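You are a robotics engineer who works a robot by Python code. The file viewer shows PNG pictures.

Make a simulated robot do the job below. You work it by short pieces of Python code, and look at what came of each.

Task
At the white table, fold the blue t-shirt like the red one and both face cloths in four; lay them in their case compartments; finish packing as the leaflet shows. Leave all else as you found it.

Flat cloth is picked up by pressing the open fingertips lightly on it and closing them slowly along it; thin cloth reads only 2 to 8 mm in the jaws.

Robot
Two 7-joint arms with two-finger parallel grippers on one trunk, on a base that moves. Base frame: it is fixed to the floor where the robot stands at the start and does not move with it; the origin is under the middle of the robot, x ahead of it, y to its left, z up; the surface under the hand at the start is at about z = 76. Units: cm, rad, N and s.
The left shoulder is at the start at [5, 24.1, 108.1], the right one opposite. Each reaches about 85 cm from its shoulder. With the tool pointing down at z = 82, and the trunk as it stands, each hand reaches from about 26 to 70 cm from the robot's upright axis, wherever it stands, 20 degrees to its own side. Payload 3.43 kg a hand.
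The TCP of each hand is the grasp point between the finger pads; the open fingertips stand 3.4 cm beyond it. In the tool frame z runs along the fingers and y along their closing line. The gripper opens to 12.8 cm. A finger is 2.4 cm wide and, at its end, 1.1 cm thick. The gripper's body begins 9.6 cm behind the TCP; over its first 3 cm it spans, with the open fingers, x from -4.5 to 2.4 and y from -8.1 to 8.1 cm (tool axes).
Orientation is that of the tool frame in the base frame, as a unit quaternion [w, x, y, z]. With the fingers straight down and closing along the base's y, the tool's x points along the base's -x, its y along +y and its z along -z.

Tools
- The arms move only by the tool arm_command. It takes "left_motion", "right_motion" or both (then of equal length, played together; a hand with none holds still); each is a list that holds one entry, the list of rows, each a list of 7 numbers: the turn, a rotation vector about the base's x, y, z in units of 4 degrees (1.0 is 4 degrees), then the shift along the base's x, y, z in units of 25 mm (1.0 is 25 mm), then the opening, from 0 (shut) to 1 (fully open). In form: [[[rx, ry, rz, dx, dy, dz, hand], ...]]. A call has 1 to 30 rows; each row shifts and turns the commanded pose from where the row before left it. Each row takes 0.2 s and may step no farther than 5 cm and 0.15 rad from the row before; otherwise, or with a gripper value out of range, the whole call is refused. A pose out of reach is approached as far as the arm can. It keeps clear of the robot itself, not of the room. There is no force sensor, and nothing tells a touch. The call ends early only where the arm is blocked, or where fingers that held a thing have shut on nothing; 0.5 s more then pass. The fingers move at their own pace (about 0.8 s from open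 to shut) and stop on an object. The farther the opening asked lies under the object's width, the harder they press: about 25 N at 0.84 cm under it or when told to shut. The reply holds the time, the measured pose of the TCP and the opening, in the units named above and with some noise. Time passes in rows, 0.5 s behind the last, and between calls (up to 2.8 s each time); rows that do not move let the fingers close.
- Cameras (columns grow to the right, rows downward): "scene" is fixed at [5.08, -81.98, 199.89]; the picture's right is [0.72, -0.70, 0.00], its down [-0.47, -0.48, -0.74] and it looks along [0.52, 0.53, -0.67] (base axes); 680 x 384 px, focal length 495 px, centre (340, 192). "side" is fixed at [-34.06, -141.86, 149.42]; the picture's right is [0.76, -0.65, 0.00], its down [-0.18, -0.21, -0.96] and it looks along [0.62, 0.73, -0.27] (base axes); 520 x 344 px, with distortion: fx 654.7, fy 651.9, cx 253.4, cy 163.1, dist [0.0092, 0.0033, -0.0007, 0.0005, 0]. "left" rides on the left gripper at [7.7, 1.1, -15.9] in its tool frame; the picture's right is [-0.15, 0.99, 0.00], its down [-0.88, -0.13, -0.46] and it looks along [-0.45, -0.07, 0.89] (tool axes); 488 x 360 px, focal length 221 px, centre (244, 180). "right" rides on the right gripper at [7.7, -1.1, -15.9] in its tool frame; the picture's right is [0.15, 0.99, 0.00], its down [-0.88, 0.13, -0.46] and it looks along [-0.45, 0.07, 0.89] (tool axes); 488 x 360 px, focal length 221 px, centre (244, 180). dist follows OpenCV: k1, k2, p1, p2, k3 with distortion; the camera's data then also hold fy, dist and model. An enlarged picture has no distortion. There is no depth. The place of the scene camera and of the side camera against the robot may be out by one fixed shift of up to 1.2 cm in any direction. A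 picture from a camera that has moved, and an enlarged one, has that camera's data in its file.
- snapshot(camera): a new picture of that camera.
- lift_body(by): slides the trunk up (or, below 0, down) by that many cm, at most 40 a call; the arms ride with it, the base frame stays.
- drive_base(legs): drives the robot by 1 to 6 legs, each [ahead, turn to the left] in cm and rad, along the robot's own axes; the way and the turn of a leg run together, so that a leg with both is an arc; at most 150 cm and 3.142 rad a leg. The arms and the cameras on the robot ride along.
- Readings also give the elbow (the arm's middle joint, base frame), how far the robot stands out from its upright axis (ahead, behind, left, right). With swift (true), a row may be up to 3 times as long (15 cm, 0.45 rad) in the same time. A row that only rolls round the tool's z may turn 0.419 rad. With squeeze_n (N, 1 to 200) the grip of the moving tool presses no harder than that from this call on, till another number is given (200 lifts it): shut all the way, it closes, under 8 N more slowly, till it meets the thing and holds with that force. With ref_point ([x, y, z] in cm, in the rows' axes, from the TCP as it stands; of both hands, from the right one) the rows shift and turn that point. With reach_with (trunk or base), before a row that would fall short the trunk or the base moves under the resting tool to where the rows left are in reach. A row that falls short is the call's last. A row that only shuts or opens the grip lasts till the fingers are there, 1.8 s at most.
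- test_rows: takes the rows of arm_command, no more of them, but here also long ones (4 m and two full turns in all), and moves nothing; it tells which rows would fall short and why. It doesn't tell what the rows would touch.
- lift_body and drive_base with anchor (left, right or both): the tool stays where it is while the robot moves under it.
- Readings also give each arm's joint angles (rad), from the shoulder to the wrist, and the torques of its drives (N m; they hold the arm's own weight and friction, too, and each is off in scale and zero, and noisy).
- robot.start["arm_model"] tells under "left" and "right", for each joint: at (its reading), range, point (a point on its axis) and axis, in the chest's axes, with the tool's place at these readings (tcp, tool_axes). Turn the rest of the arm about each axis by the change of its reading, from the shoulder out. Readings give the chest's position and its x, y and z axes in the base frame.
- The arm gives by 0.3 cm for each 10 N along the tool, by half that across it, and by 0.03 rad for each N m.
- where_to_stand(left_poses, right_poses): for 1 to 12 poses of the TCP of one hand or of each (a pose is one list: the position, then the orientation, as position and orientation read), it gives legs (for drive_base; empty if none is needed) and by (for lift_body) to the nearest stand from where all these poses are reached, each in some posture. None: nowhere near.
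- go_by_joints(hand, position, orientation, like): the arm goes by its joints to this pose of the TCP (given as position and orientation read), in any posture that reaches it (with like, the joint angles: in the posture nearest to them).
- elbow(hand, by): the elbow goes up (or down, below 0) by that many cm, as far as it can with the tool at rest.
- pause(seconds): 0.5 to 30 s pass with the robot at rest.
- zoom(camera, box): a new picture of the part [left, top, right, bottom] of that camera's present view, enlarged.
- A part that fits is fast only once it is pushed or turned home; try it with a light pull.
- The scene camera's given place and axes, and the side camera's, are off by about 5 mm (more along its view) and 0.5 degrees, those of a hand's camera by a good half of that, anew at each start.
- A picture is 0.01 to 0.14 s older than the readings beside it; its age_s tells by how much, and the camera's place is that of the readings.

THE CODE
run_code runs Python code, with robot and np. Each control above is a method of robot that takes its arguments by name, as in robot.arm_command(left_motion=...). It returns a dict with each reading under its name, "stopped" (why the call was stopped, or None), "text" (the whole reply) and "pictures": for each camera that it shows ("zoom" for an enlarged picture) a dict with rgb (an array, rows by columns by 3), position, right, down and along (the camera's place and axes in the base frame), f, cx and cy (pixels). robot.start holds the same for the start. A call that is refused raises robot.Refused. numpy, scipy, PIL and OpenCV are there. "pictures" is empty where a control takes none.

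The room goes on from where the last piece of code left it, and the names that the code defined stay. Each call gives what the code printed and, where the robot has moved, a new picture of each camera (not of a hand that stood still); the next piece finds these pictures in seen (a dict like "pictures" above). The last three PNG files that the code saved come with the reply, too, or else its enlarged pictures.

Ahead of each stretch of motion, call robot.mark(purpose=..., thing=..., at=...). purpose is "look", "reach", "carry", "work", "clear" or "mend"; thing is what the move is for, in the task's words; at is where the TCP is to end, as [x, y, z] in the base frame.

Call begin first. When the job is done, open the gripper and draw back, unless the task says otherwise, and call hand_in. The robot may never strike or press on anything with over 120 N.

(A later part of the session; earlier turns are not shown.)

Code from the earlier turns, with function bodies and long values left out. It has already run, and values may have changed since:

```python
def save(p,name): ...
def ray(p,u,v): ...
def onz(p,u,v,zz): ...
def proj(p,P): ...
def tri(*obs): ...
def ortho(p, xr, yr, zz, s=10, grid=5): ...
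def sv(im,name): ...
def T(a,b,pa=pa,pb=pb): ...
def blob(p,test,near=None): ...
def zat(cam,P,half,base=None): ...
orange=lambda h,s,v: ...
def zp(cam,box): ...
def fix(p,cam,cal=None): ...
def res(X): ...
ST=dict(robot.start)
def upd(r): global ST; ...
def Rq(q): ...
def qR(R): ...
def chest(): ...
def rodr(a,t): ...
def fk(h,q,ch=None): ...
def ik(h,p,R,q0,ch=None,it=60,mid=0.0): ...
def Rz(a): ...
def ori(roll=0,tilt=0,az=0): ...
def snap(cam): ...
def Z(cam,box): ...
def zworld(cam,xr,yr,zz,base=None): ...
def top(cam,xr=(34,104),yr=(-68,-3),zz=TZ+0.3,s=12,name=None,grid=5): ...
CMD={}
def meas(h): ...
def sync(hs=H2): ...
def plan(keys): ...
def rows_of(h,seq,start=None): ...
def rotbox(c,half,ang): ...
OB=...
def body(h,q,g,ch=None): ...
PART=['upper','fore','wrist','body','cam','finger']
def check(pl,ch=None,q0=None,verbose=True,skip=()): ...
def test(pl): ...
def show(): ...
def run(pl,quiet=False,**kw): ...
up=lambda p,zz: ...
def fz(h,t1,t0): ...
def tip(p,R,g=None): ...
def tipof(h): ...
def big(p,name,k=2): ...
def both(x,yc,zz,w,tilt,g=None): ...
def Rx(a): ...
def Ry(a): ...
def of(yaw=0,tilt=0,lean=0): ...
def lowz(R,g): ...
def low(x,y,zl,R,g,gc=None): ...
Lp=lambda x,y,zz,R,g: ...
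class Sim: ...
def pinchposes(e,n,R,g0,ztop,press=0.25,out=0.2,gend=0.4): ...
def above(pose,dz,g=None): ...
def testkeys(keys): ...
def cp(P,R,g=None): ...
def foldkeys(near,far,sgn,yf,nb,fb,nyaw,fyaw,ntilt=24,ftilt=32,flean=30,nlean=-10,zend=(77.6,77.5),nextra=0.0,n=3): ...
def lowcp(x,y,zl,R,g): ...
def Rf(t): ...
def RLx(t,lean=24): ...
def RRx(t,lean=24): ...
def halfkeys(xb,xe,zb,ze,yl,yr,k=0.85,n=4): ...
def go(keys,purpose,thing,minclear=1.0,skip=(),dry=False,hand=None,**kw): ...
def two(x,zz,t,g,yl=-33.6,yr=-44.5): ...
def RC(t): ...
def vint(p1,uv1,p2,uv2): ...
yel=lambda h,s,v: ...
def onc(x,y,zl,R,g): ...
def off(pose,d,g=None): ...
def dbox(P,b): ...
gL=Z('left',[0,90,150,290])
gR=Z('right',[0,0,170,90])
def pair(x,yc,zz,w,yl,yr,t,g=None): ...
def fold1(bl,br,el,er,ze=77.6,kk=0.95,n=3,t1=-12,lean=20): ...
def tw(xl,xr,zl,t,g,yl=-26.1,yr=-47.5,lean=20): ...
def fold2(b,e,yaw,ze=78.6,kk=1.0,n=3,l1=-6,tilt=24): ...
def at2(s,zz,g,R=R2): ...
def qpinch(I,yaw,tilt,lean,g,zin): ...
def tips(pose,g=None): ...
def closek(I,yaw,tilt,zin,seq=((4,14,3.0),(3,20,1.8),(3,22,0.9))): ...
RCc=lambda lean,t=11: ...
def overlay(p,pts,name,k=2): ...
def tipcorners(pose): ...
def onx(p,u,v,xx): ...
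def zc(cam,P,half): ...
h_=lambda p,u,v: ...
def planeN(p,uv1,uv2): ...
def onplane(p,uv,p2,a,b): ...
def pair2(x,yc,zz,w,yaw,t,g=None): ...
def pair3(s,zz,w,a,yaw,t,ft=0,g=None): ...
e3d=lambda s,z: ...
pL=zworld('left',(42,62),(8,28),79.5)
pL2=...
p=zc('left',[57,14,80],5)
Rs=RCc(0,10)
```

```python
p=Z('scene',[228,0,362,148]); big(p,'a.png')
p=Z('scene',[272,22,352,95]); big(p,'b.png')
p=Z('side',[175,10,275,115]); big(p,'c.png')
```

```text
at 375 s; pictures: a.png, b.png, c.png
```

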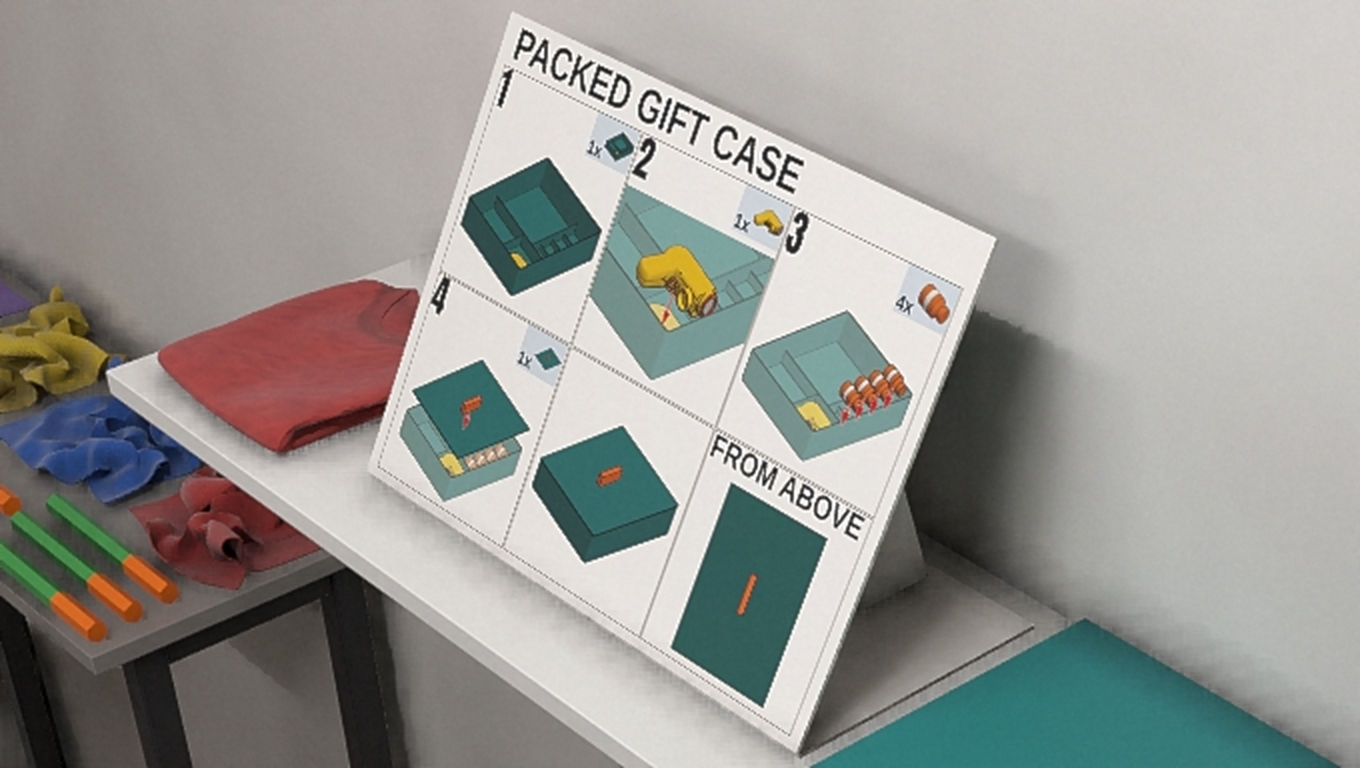

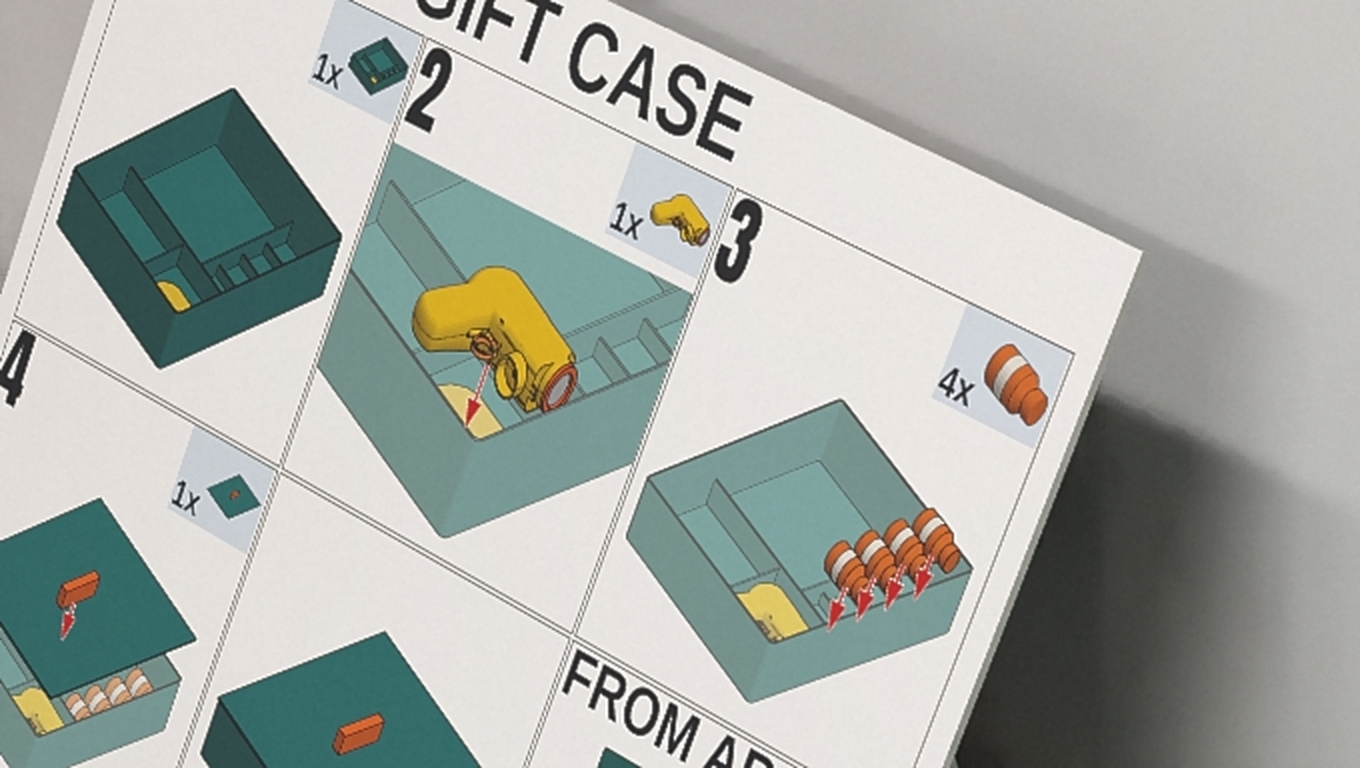

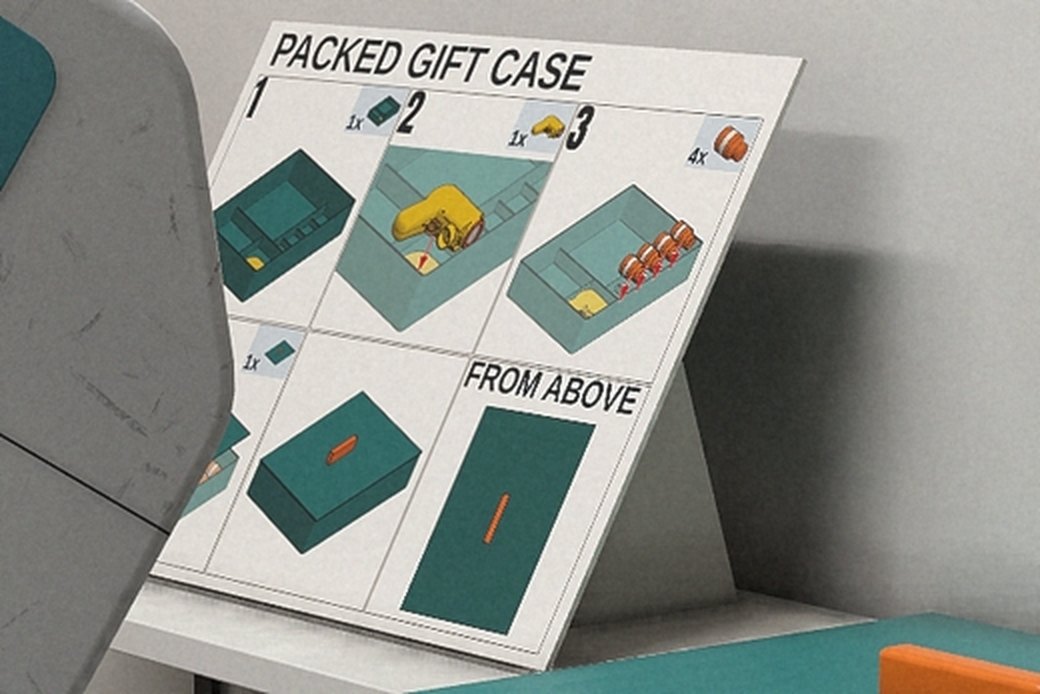

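```python
print(PART)
print({k:v for k,v in ST.items() if 'stand' in k or 'out' in k or 'chest' in k})
big(gL,'a.png'); print(gL['position'],gR['position'])
big(gR,'b.png')
gD=zc('side',[94,-5,79],12); big(gD,'c.png')
```

```text
['upper', 'fore', 'wrist', 'body', 'cam', 'finger']
{'stands out': [48.0, 28.0, 63.0, 58.0], 'chest position': [14.21, -36.33, 108.12], 'chest axes': [[0.9999, -0.012, 0.0], [0.012, 0.9999, 0.0], [0.0, 0.0, 1.0]], "left joints allow a turn about the tool's z of": [2.967, -2.967], "right joints allow a turn about the tool's z of": [1.745, -4.189]}
[ 77.71374997 -18.3739693   99.05253197] [ 75.58170853 -31.11376875  98.9429296 ]
at 375 s; pictures: a.png, b.png, c.png
```

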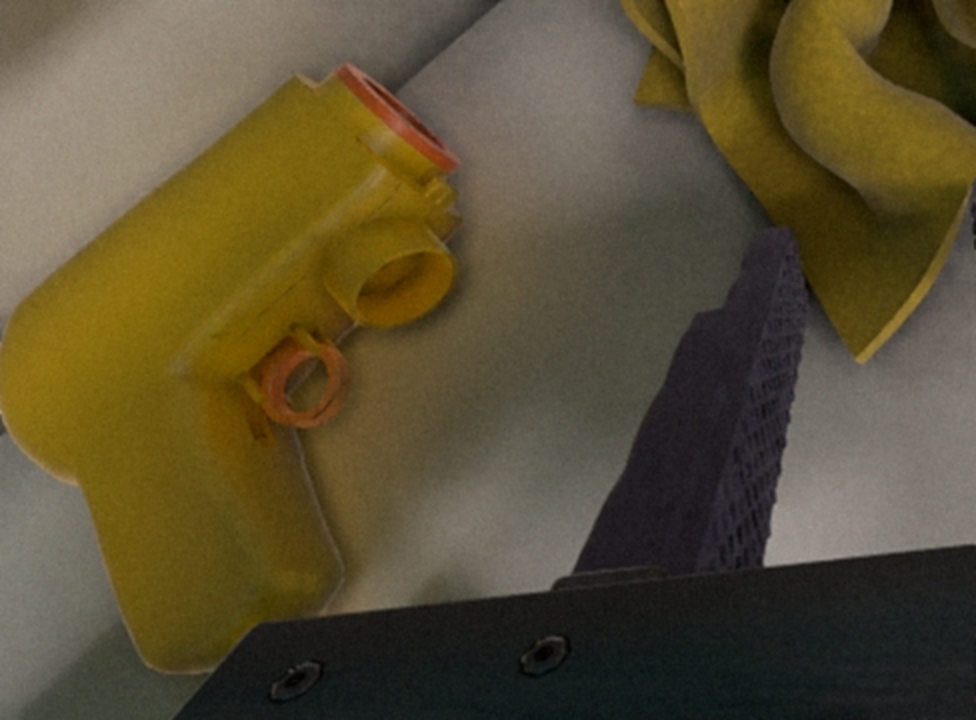

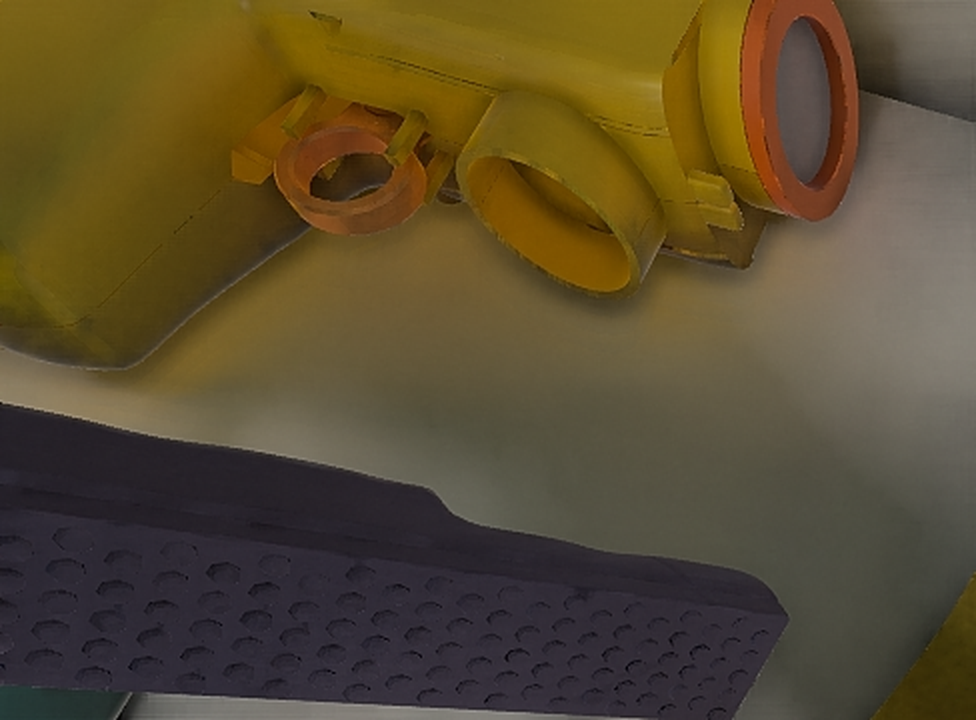

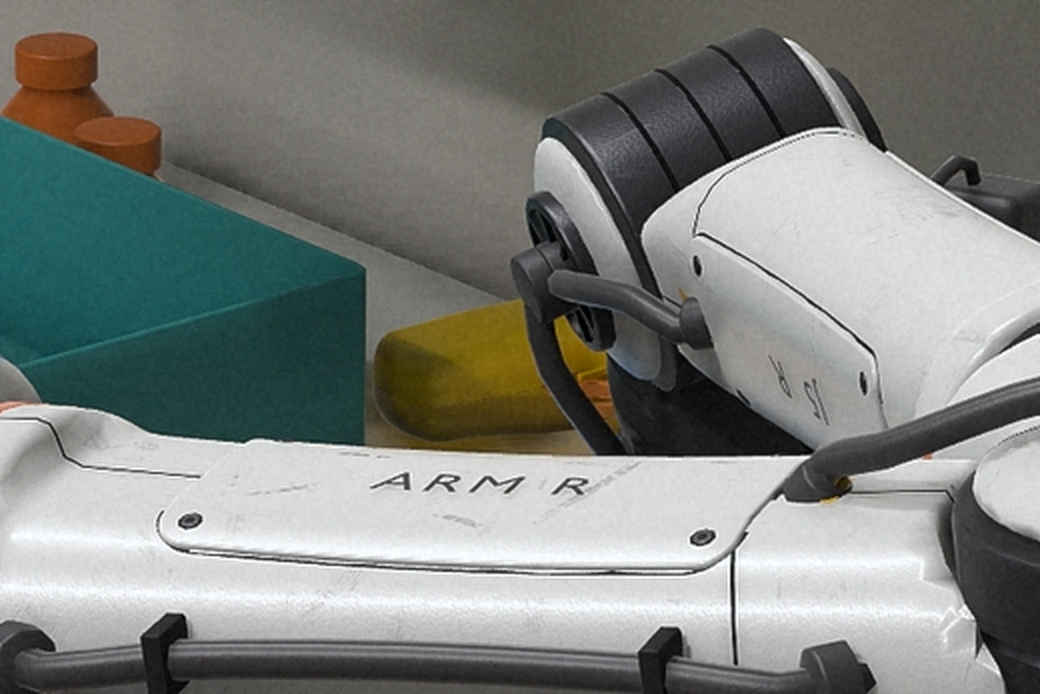

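```python
print('trigger',tri(h_(gL,305,372),h_(gR,350,165)),'muzzle',tri(h_(gL,400,112),h_(gR,803,100)),'socket',tri(h_(gL,407,290),h_(gR,552,222)))
sv(ortho(gL,(82,104),(-22,2),78.2,s=36,grid=2),'a.png')
im=top('left',xr=(40,62),yr=(-10,14),zz=76.35,s=36,grid=2,name='b.png')
```

```text
trigger (array([94.08, -8.57, 78.44]), [0.12, 0.12]) muzzle (array([ 98.87, -15.5 ,  78.13]), [0.14, 0.14]) socket (array([ 94.38, -11.98,  77.82]), [0.0, 0.0])
at 375 s; pictures: a.png, b.png
```

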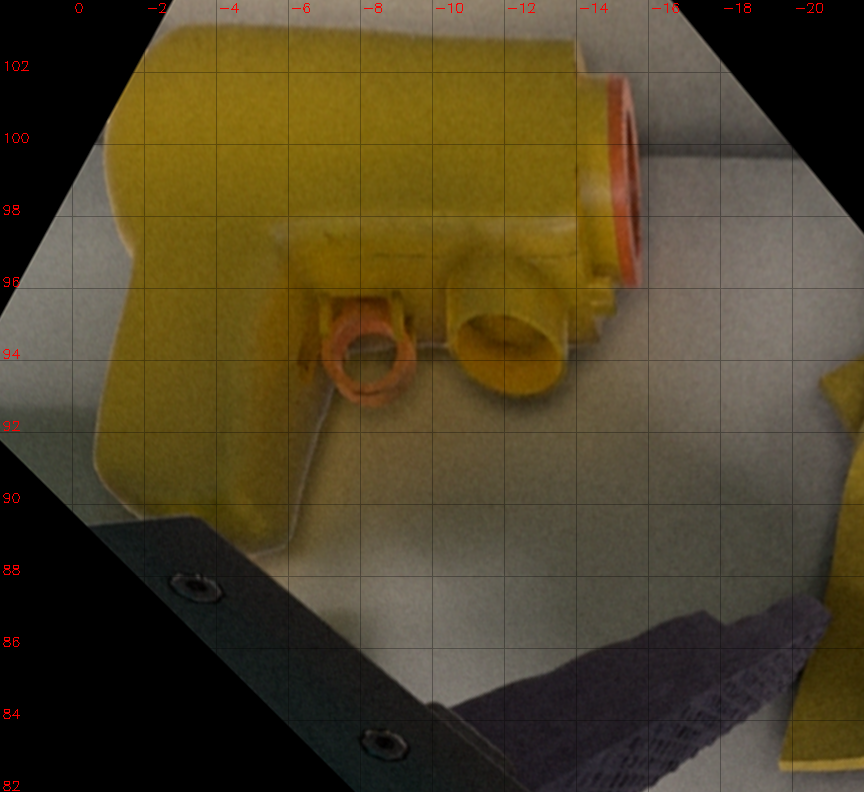

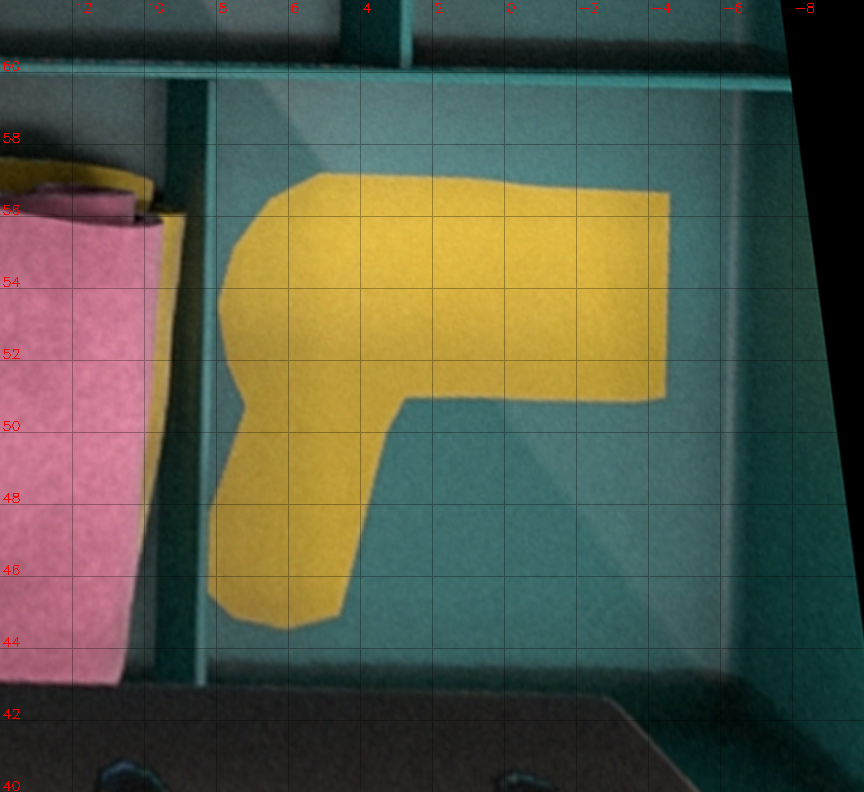

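```python
OB['b3']=(np.array([89,11,79.8]),np.array([2.1,2.1,3.9]),None); OB['b4']=(np.array([93,20,79.8]),np.array([2.1,2.1,3.9]),None)
OB['div3']=(np.array([51.3,9.42,77.8]),np.array([8.8,0.13,1.45]),OB['div'][2])
Gp=tip([91.3,-3.7,77.6],of(-12,24),7.0)
KA=[(6,{'left':((64,12,92),of(-6,28),3.5)}),(7,{'left':((78,2,90.5),of(-10,46),6.5)}),(5,{'left':tip([90,-3.5,84.2],of(-12,40),7.0)})]
KB=[(6,{'left':Gp})]
KC=[(3,{'left':tip([91,-3.7,79.6],of(-12,30),4.3)}),(5,{'left':tip([90.5,-3.7,86],of(-12,48))}),(4,{'left':tip([86,-3,90],of(-12,54))}),(8,{'left':tip([64,1,91],of(-10,42))}),(7,{'left':tip([49,5.5,90],of(-8,24))})]
KD=[(8,{'left':tip([47,5.8,78.1],of(-8,24))})]
with Sim() as s:
    s.drive(6)
    for K in(KA,KB,KC,KD): s.go(K)
```

```text
left max step 2.9 cm 0.054 rad q [ 1.76  0.92 -1.98  1.4  -1.65  0.68  0.37] elbow [ 46.  11. 111.]
near: {('left', 'lid'): (-0.7, 10, 'cam'), ('left', 'shelf'): (-0.6, 14, 'cam'), ('left', 'caseF'): (0.8, 15, 'finger'), ('left', 'caseR'): (1.8, 16, 'finger')}
left max step 1.1 cm 0.047 rad q [ 1.62  0.64 -1.93  0.92 -1.36  0.92  0.06] elbow [ 52.   4. 109.]
near: {('left', 'shelf'): (-0.5, 0, 'wrist'), ('left', 'lid'): (0.3, 0, 'fore'), ('left', 'caseR'): (1.4, 3, 'finger'), ('left', 'caseF'): (1.1, 3, 'finger')}
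left max step 3.1 cm 0.063 rad q [ 2.08  2.14 -1.58  2.46 -1.5   1.63  0.21] elbow [ 13.  15. 101.]
near: {('left', 'shelf'): (-1.5, 10, 'cam'), ('left', 'lid'): (-1.5, 14, 'cam'), ('left', 'caseR'): (1.6, 0, 'finger'), ('left', 'caseF'): (1.1, 0, 'finger')}
left max step 1.5 cm 0.000 rad q [ 2.02  2.39 -2.02  2.49 -1.87  1.33  0.01] elbow [ 7. 10. 98.]
near: {('left', 'IK'): (np.float64(0.5), 2), ('left', 'caseN'): (0.1, 7, 'finger'), ('left', 'div3'): (-0.0, 7, 'finger')}
at 375 s; pictures: none, as the robot has not moved
```

```python
pD=snap('side'); print('bracket foot',onx(pD,386,178,102.3),'arm',onx(pD,386,147,102.3))
p=Z('side',[190,95,410,215]); big(p,'a.png')
Gp=tip([91.5,-3.7,77.6],of(-12,21),6.5)
KA=[(6,{'left':((64,12,90.5),of(-6,36),3.5)}),(7,{'left':((78,2,89.5),of(-10,60),6.5)}),(4,{'left':tip([90,-3.5,86.8],of(-12,58),6.5)}),(5,{'left':tip([91.3,-3.7,82.3],of(-12,42),6.5)})]
KB=[(6,{'left':Gp})]
KC=[(3,{'left':tip([91.3,-3.7,79.4],of(-12,28),4.3)}),(5,{'left':tip([91.5,-3.7,85],of(-12,54))}),(4,{'left':tip([89,-3.5,89],of(-12,69))}),(6,{'left':tip([74,-1,89.5],of(-10,66))}),(7,{'left':tip([56,3,89.5],of(-10,38))}),(5,{'left':tip([48.5,5.3,88.5],of(-8,21))})]
KD=[(8,{'left':tip([47.5,5.8,78.1],of(-8,21))})]
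for dx,dz in((3.5,0),(3.5,-8),(4.5,-10)):
  print('==',dx,dz)
  with Sim() as s:
    keep=dict(CMD); s.drive(dx); c2_=dict(CMD); s.lift(dz); CMD.update(c2_)
    s.go([(1,{'left':CMD['left'],'right':CMD['right']})],verbose=False)
    for K in(KA,KB,[(1,{'left':Gp})],KC,KD): s.go(K)
```

```text
bracket foot [102.3 -36.1  97. ] arm [102.3 -35.5 105.5]
== 3.5 0
left max step 3.2 cm 0.077 rad q [ 1.81  0.76 -2.22  1.21 -1.4   0.48  0.26] elbow [ 46.   8. 113.]
near: {('left', 'lid'): (1.8, 21, 'fore'), ('left', 'caseF'): (1.5, 21, 'finger'), ('left', 'shelf'): (1.8, 21, 'wrist'), ('left', 'caseR'): (1.9, 21, 'finger')}
left max step 0.7 cm 0.061 rad q [ 1.59  0.4  -2.05  0.47 -1.07  1.02 -0.19] elbow [ 52.  -2. 108.]
near: {('left', 'shelf'): (0.3, 4, 'fore'), ('left', 'lid'): (0.6, 3, 'fore'), ('left', 'caseR'): (1.7, 0, 'finger'), ('left', 'caseF'): (1.4, 2, 'finger')}
left max step 0.0 cm 0.000 rad q [ 1.59  0.4  -2.05  0.47 -1.07  1.02 -0.19] elbow [ 52.  -2. 108.]
near: {('left', 'shelf'): (0.6, 0, 'fore'), ('left', 'lid'): (1.3, 0, 'fore'), ('left', 'caseR'): (2.3, 0, 'finger'), ('left', 'caseF'): (1.9, 0, 'finger')}
left max step 3.0 cm 0.091 rad q [ 1.49  2.05 -1.28  2.42 -1.47  1.34  0.26] elbow [ 11.  16. 110.]
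near: {('left', 'shelf'): (0.2, 1, 'fore'), ('left', 'lid'): (0.4, 2, 'fore'), ('left', 'caseR'): (2.2, 0, 'finger'), ('left', 'caseF'): (1.5, 3, 'finger')}
left max step 1.3 cm 0.000 rad q [ 1.38  2.08 -1.66  2.43 -1.8   0.98  0.27] elbow [ 10.  16. 111.]
near: {('left', 'caseN'): (0.8, 7, 'finger'), ('left', 'div3'): (0.2, 7, 'finger')}
== 3.5 -8
left max step 3.2 cm 0.077 rad q [ 1.83  0.83 -1.95  1.23 -1.5   0.74  0.23] elbow [ 45.   9. 105.]
near: {('left', 'lid'): (3.2, 20, 'wrist'), ('left', 'caseF'): (1.5, 21, 'finger'), ('left', 'shelf'): (1.8, 21, 'wrist'), ('left', 'caseR'): (1.9, 21, 'finger')}
left max step 0.7 cm 0.061 rad q [ 1.69  0.43 -1.89  0.51 -1.23  1.18 -0.15] elbow [ 52.  -2. 103.]
near: {('left', 'shelf'): (1.0, 3, 'wrist'), ('left', 'lid'): (2.7, 2, 'fore'), ('left', 'caseR'): (1.7, 0, 'finger'), ('left', 'caseF'): (1.4, 2, 'finger')}
left max step 0.0 cm 0.000 rad q [ 1.69  0.43 -1.89  0.51 -1.23  1.18 -0.15] elbow [ 52.  -2. 103.]
near: {('left', 'shelf'): (1.2, 0, 'wrist'), ('left', 'lid'): (2.9, 0, 'wrist'), ('left', 'caseR'): (2.3, 0, 'finger'), ('left', 'caseF'): (1.9, 0, 'finger')}
left max step 3.0 cm 0.091 rad q [ 2.05  1.88 -1.38  2.31 -1.35  1.79  0.35] elbow [17. 18. 97.]
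near: {('left', 'shelf'): (0.8, 2, 'wrist'), ('left', 'lid'): (2.5, 2, 'wrist'), ('left', 'caseR'): (2.2, 0, 'finger'), ('left', 'caseF'): (1.5, 3, 'finger')}
left max step 1.3 cm 0.000 rad q [ 1.94  2.1  -1.67  2.44 -1.6   1.49  0.22] elbow [10. 16. 95.]
near: {('left', 'caseN'): (0.8, 7, 'finger'), ('left', 'div3'): (0.2, 7, 'finger')}
== 4.5 -10
left max step 3.2 cm 0.077 rad q [ 1.87  0.86 -1.93  1.28 -1.52  0.79  0.26] elbow [ 45.  10. 104.]
near: {('left', 'lid'): (3.2, 20, 'wrist'), ('left', 'caseF'): (1.5, 21, 'finger'), ('left', 'shelf'): (1.8, 21, 'wrist'), ('left', 'caseR'): (1.9, 21, 'finger')}
left max step 0.7 cm 0.061 rad q [ 1.75  0.49 -1.89  0.64 -1.26  1.2  -0.09] elbow [ 52.   0. 103.]
near: {('left', 'shelf'): (1.0, 3, 'wrist'), ('left', 'lid'): (2.7, 3, 'wrist'), ('left', 'caseR'): (1.7, 0, 'finger'), ('left', 'caseF'): (1.4, 2, 'finger')}
left max step 0.0 cm 0.000 rad q [ 1.75  0.49 -1.89  0.64 -1.26  1.2  -0.09] elbow [ 52.   0. 103.]
near: {('left', 'shelf'): (1.2, 0, 'wrist'), ('left', 'lid'): (2.9, 0, 'wrist'), ('left', 'caseR'): (2.2, 0, 'finger'), ('left', 'caseF'): (1.9, 0, 'finger')}
left max step 3.0 cm 0.091 rad q [ 2.13  1.85 -1.36  2.29 -1.3   1.88  0.37] elbow [18. 18. 95.]
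near: {('left', 'shelf'): (0.8, 2, 'wrist'), ('left', 'lid'): (2.5, 2, 'wrist'), ('left', 'caseR'): (2.2, 0, 'finger'), ('left', 'caseF'): (1.5, 3, 'finger')}
left max step 1.3 cm 0.000 rad q [ 2.03  2.12 -1.63  2.45 -1.54  1.61  0.21] elbow [11. 15. 92.]
near: {('left', 'caseN'): (0.8, 7, 'finger'), ('left', 'div3'): (0.2, 7, 'finger')}
at 375 s; pictures: a.png
```

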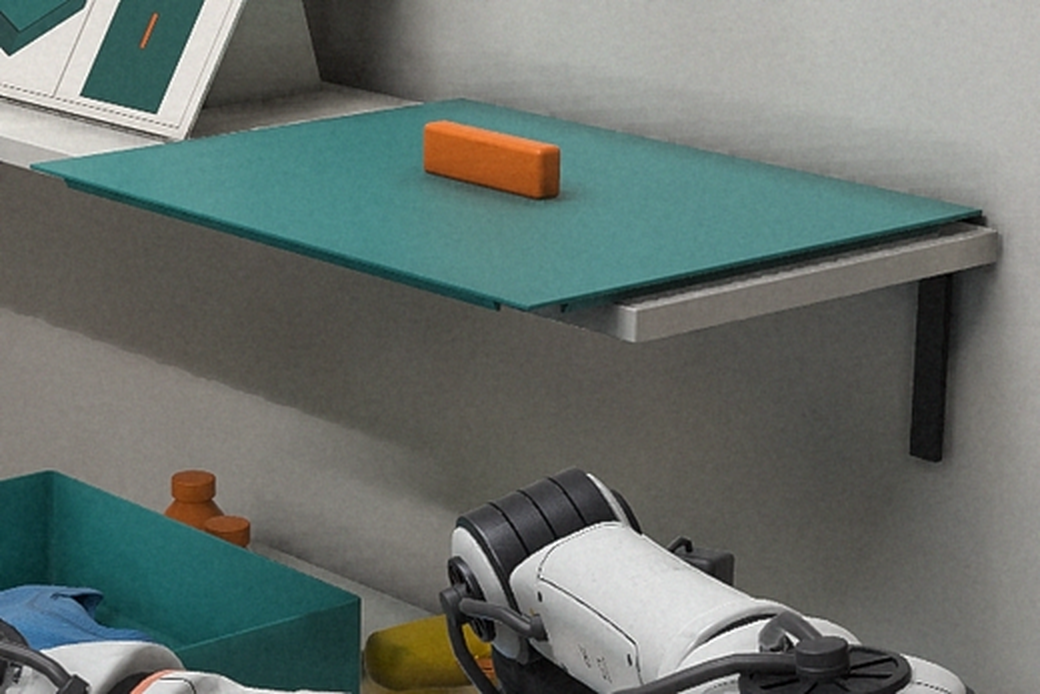

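```python
print(proj(p,np.array([[103,15,97.],[103,15,100.]]))*2)
robot.mark(purpose='reach',thing='yellow toy gun',at=[60.4,19.9,87.6])
r=upd(robot.drive_base(legs=[[4,0]])); print(r['stopped']); sync()
r=upd(robot.lift_body(by=-8,anchor='both')); print(r['stopped']); sync(); show()
print(ST['chest axes'])
```

```text
[[346.3325644  287.56996191]
 [346.52694542 245.32494951]]
None
None
left [60.43 19.81 87.76] dev [0. 0. 0.] rot dev 0.000 gap 0.0 elb [27.6, 18.4, 101.7] 
   q [2.077, 1.501, -1.765, 1.504, -1.552, 1.703, -0.014] tq [6.58, -7.11, 6.11, 0.55, -0.1, -0.29, -0.06]
right [ 58.11 -61.97  88.03] dev [0. 0. 0.] rot dev 0.000 gap 4.13 elb [35.1, -88.2, 107.3] 
   q [2.121, 1.15, -1.787, 2.29, -1.529, 1.48, 1.112] tq [7.83, -2.9, 3.76, -1.7, -0.5, -0.16, -0.08]
t 378.0 chest [18.2, -36.38, 100.1]
[[0.9999, -0.012, 0.0], [0.012, 0.9999, 0.0], [0.0, 0.0, 1.0]]
at 378 s; pictures: scene, right, left, side
```

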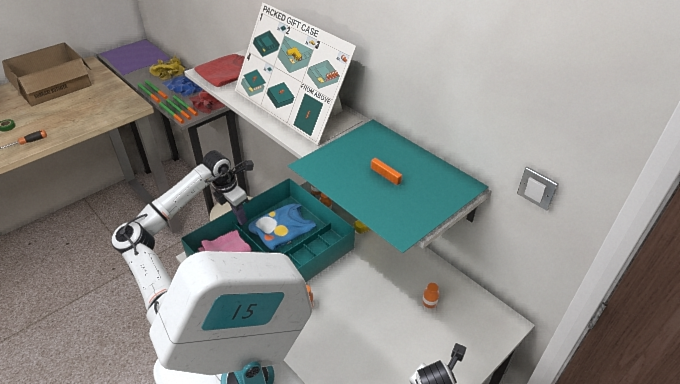

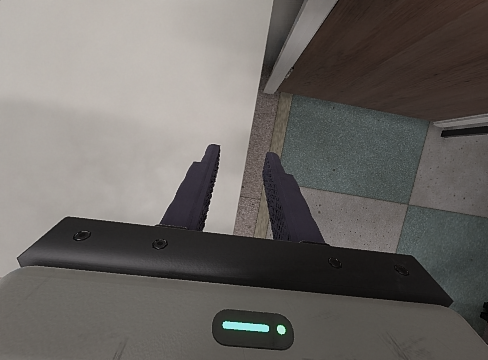

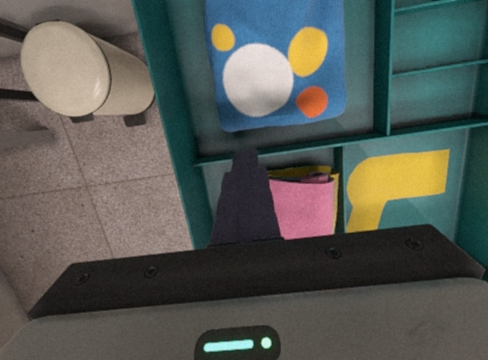

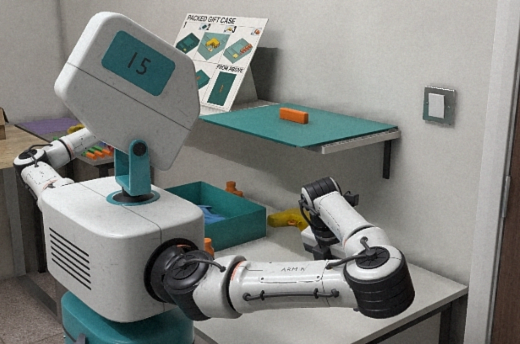

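```python
ps=Z('scene',[178,175,358,285]); big(ps,'a.png')
KA1=[(7,{'left':((65,13,90),of(-5,36),3.5)}),(7,{'left':((79,4,89.3),of(-8,60),6.0)})]
if go(KA1,'reach','yellow toy gun',hand='left'):
    v1=snap('left'); big(v1,'b.png'); print(v1['position'])
    v1g=zworld('left',(87,103),(-17,1),78); big(v1g,'c.png')
    v1b=zworld('left',(85,98),(7,25),81)
```

```text
left max step 3.0 cm 0.065 rad q [ 1.93  1.4  -1.94  1.84 -2.01  0.57  0.58] elbow [ 31.  18. 102.]
near: {('left', 'lid'): (3.4, 12, 'cam'), ('left', 'caseF'): (3.3, 13, 'finger')}
left [78.98  3.98 89.27] dev [-0.02 -0.02 -0.03] rot dev 0.004 gap 6.03 elb [30.8, 17.8, 101.9] 
   q [1.913, 1.398, -1.923, 1.84, -2.012, 0.574, 0.579] tq [8.84, -3.85, 7.28, 0.05, -0.43, -0.86, -0.12]
right [ 58.11 -61.96  87.98] dev [ 0.    0.01 -0.05] rot dev 0.002 gap 4.13 elb [35.1, -88.2, 107.3] 
   q [2.119, 1.15, -1.789, 2.292, -1.534, 1.477, 1.114] tq [8.18, -2.19, 3.89, -1.69, -0.34, -0.09, -0.13]
t 381.3 chest [18.19, -36.38, 100.19]
[ 69.4764587    4.32359713 103.67763365]
at 381 s; pictures: scene, left, side, a.png, b.png, c.png
```

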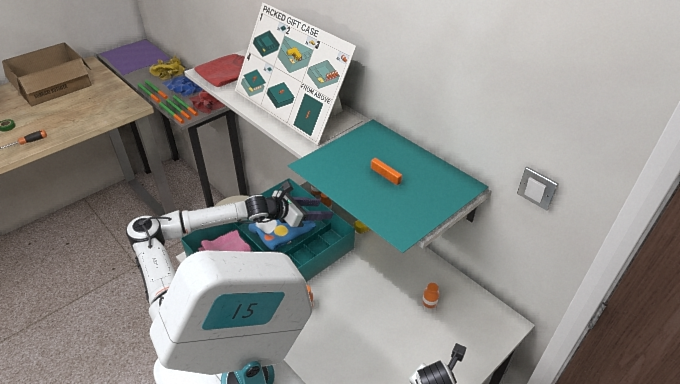

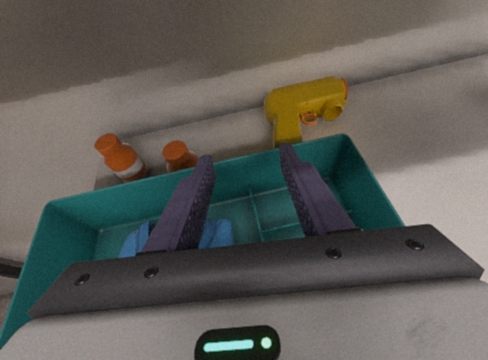

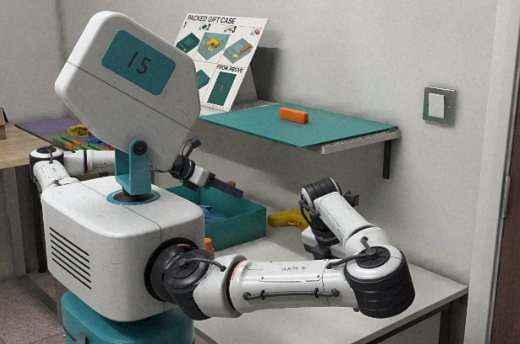

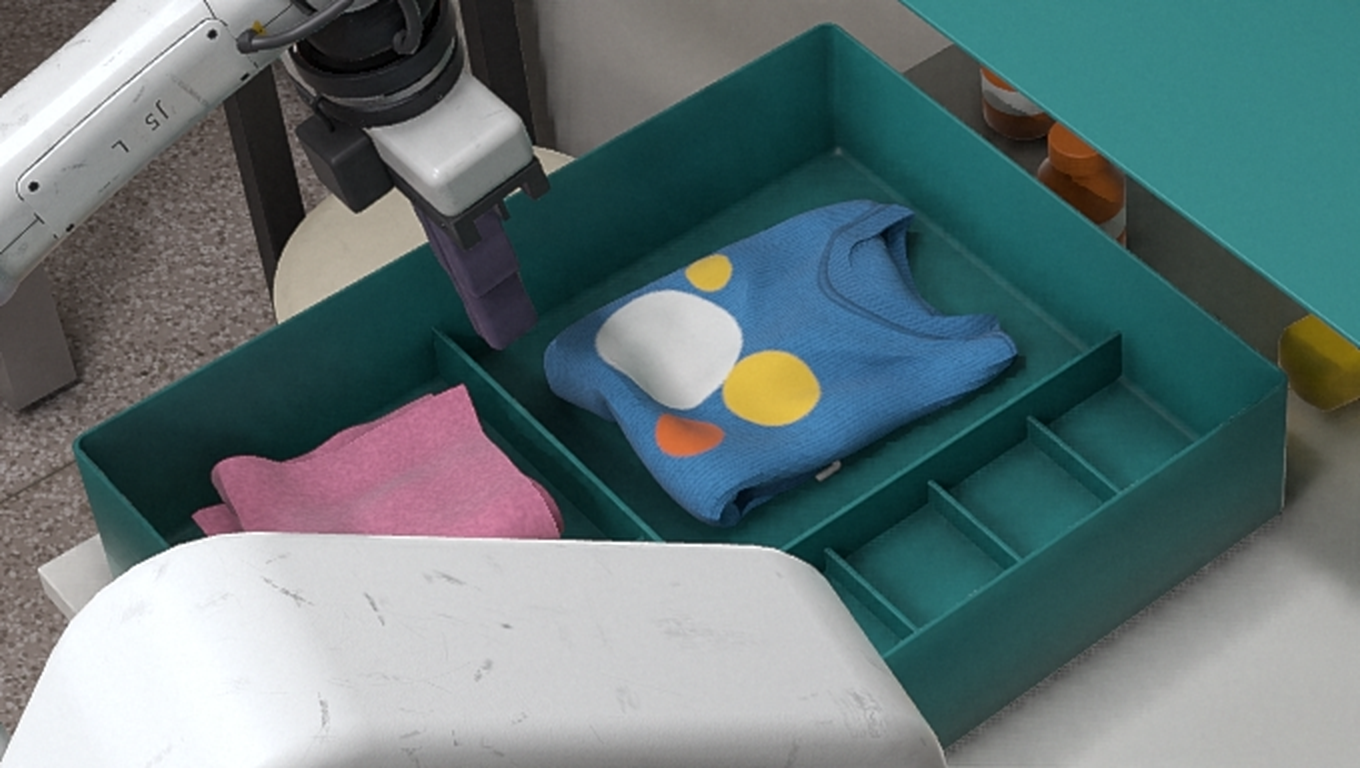

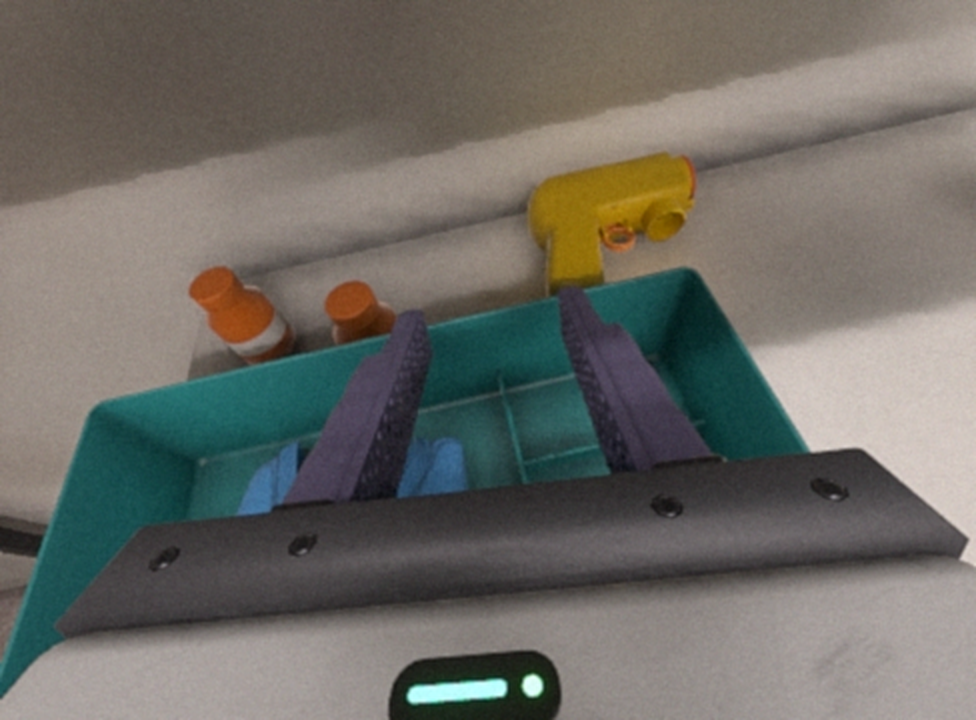

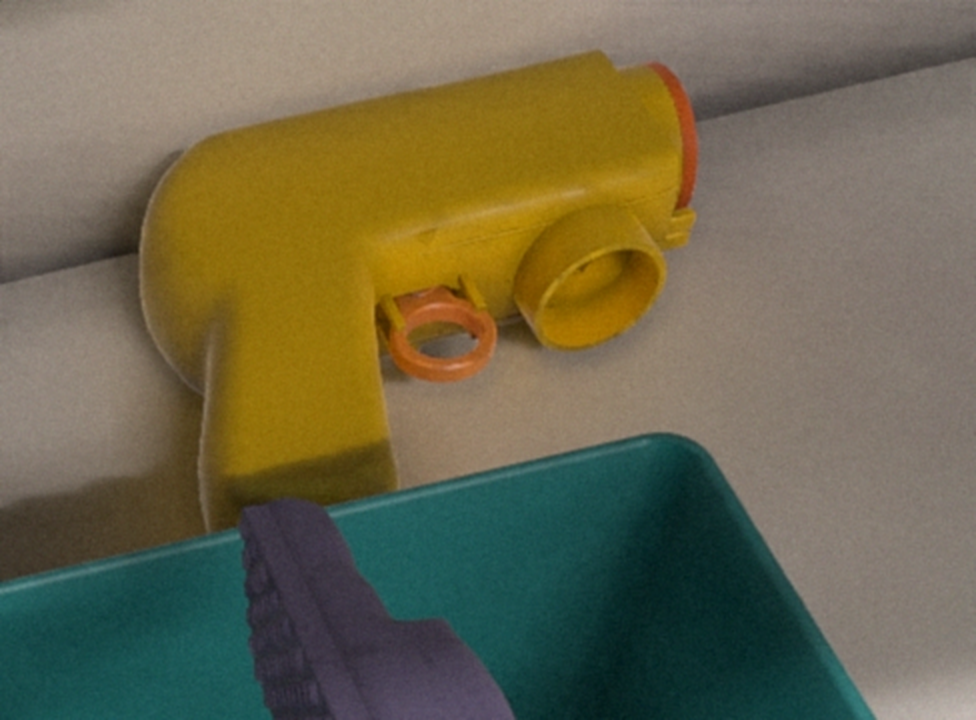

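```python
big(v1b,'a.png')
print('b4',onz(v1,213/2,285/2,83.7).round(2),'b3',onz(v1,349/2,300/2,83.7).round(2))
KA2=[(6,{'left':tip([90,-3.2,86.9],of(-12,58),6.5)}),(5,{'left':tip([91.3,-3.7,82.3],of(-12,42),6.5)})]
if go(KA2,'reach','yellow toy gun',hand='left'):
    v2=zworld('left',(86,103),(-17,2),78); big(v2,'b.png'); print(v2['position'])
    sv(ortho(v2,(82,104),(-20,4),78.2,s=36,grid=2),'c.png')
```

```text
b4 [93.67 21.09 83.7 ] b3 [89.26 11.77 83.7 ]
left max step 2.4 cm 0.056 rad q [ 1.82  0.85 -1.93  1.26 -1.53  0.75  0.25] elbow [ 45.   9. 105.]
near: {('left', 'lid'): (3.1, 8, 'wrist'), ('left', 'caseF'): (1.5, 10, 'finger'), ('left', 'shelf'): (1.8, 10, 'wrist'), ('left', 'caseR'): (1.9, 10, 'finger')}
left [89.07 -3.23 84.74] dev [-0.   -0.   -0.09] rot dev 0.006 gap 6.43 elb [45.2, 9.4, 104.8] 
   q [1.82, 0.848, -1.92, 1.253, -1.522, 0.75, 0.241] tq [13.88, -2.91, 6.11, -1.45, -0.29, -0.96, -0.1]
right [ 58.1  -61.96  87.98] dev [-0.01  0.01 -0.05] rot dev 0.002 gap 4.13 elb [35.1, -88.2, 107.3] 
   q [2.121, 1.15, -1.787, 2.29, -1.531, 1.478, 1.112] tq [8.48, -2.42, 4.07, -2.03, -0.38, -0.11, -0.11]
t 383.9 chest [18.19, -36.38, 100.11]
[ 84.38119544  -3.14069014 101.33123302]
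at 384 s; pictures: scene, left, side, a.png, b.png, c.png
```

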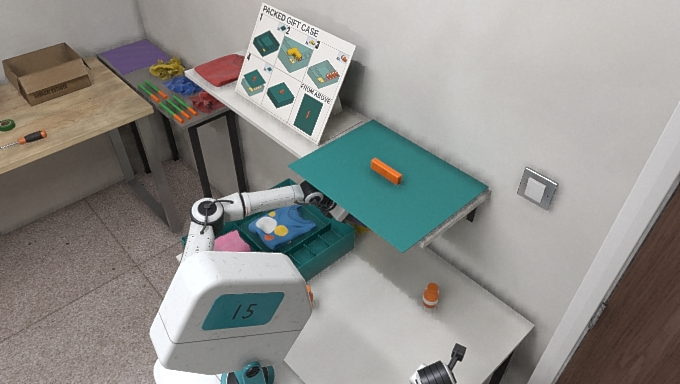

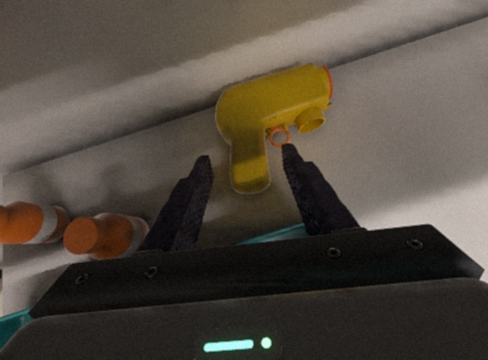

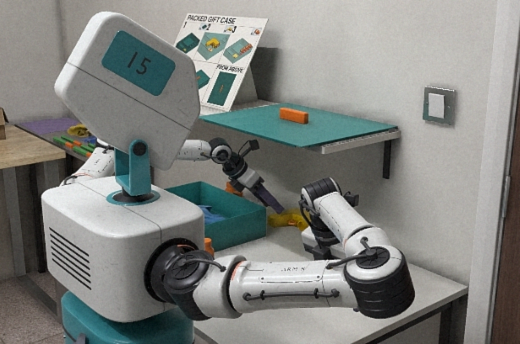

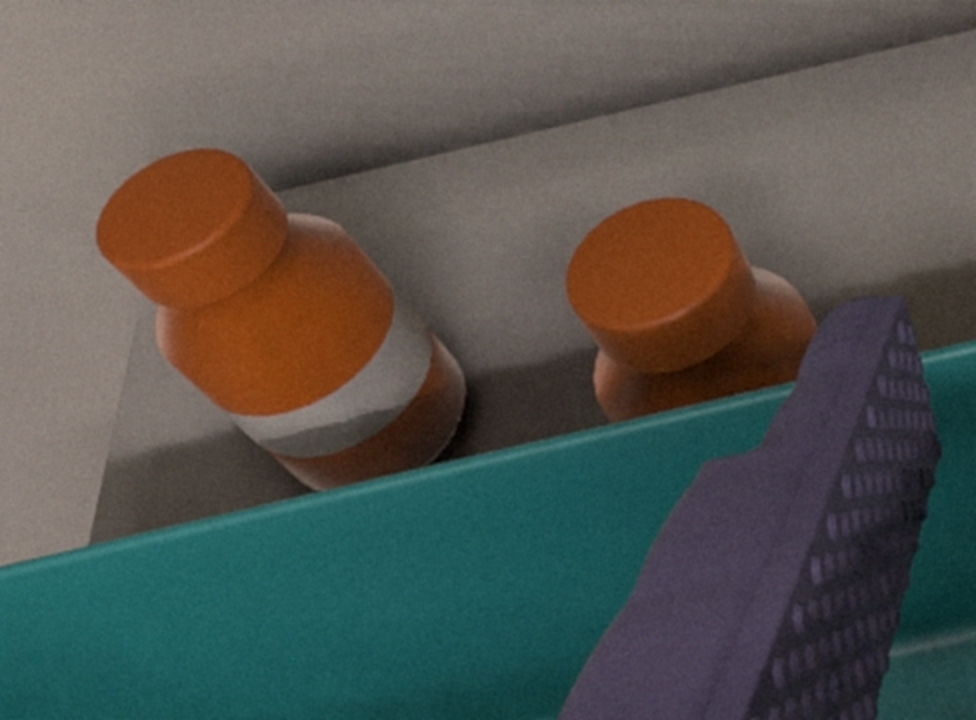

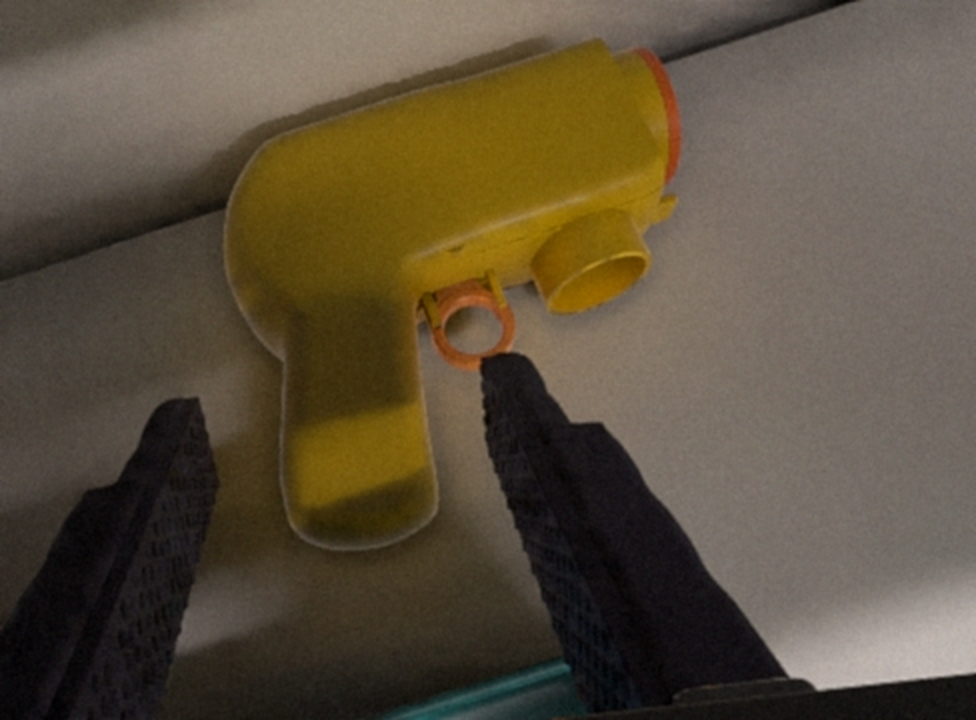

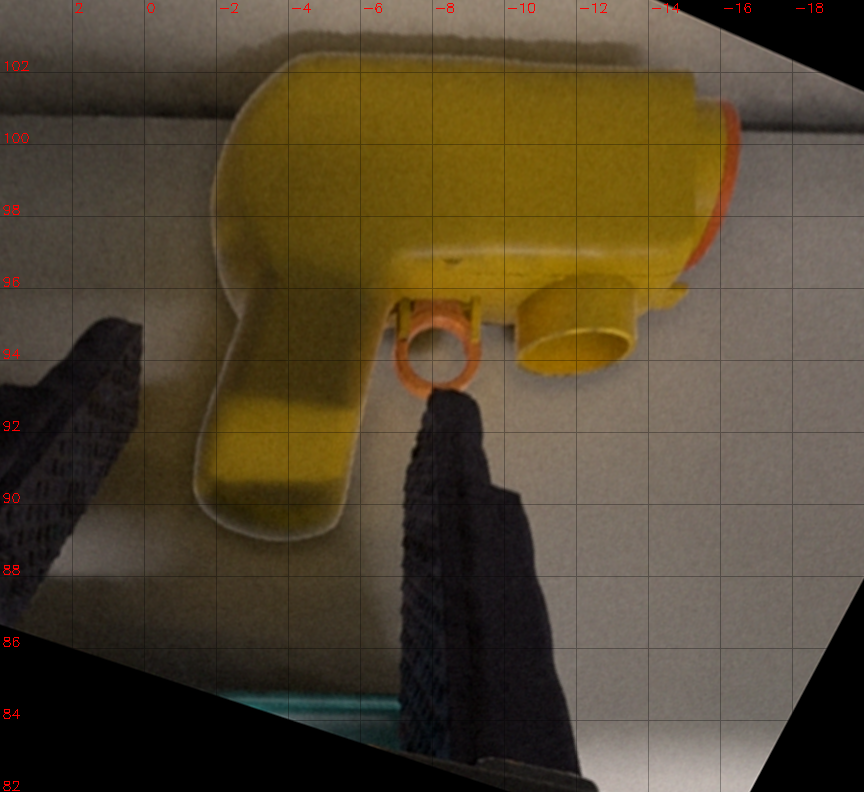

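```python
OB['b3']=(np.array([89.26,11.77,79.8]),np.array([2.1,2.1,3.9]),None); OB['b4']=(np.array([93.67,21.09,79.8]),np.array([2.1,2.1,3.9]),None)
Gp=tip([92.25,-3.9,77.45],of(-14,24),5.5)
K=[(3,{'left':tip([92.0,-3.85,80.0],of(-13.5,34),5.6)}),(4,{'left':Gp}),(4,{'left':(Gp[0],Gp[1],2.5)})]
if go(K,'reach','yellow toy gun',hand='left',minclear=0.9,squeeze_n=22):
    v3=zworld('left',(86,103),(-17,2),78); big(v3,'b.png')
    sv(ortho(v3,(82,104),(-20,4),78.2,s=36,grid=2),'c.png')
```

```text
left max step 0.8 cm 0.047 rad q [ 1.69  0.5  -1.86  0.63 -1.27  1.11 -0.13] elbow [ 52.   1. 103.]
near: {('left', 'shelf'): (1.6, 0, 'wrist'), ('left', 'lid'): (3.3, 2, 'fore'), ('left', 'caseR'): (1.9, 0, 'finger'), ('left', 'caseF'): (1.5, 0, 'finger')}
left [90.9  -3.52 80.45] dev [-0.01  0.05 -0.11] rot dev 0.004 gap 4.54 elb [51.7, 0.4, 102.9] 
   q [1.689, 0.497, -1.848, 0.625, -1.274, 1.115, -0.136] tq [16.75, -0.93, 3.86, -1.17, 0.03, -0.62, -0.09]
right [ 58.11 -61.97  87.98] dev [ 0.    0.   -0.05] rot dev 0.000 gap 4.13 elb [35.1, -88.2, 107.3] 
   q [2.119, 1.15, -1.787, 2.29, -1.531, 1.478, 1.112] tq [8.84, -2.67, 3.98, -1.91, -0.36, -0.05, -0.07]
t 386.9 chest [18.2, -36.38, 100.11]
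at 387 s; pictures: scene, left, side, b.png, c.png
```

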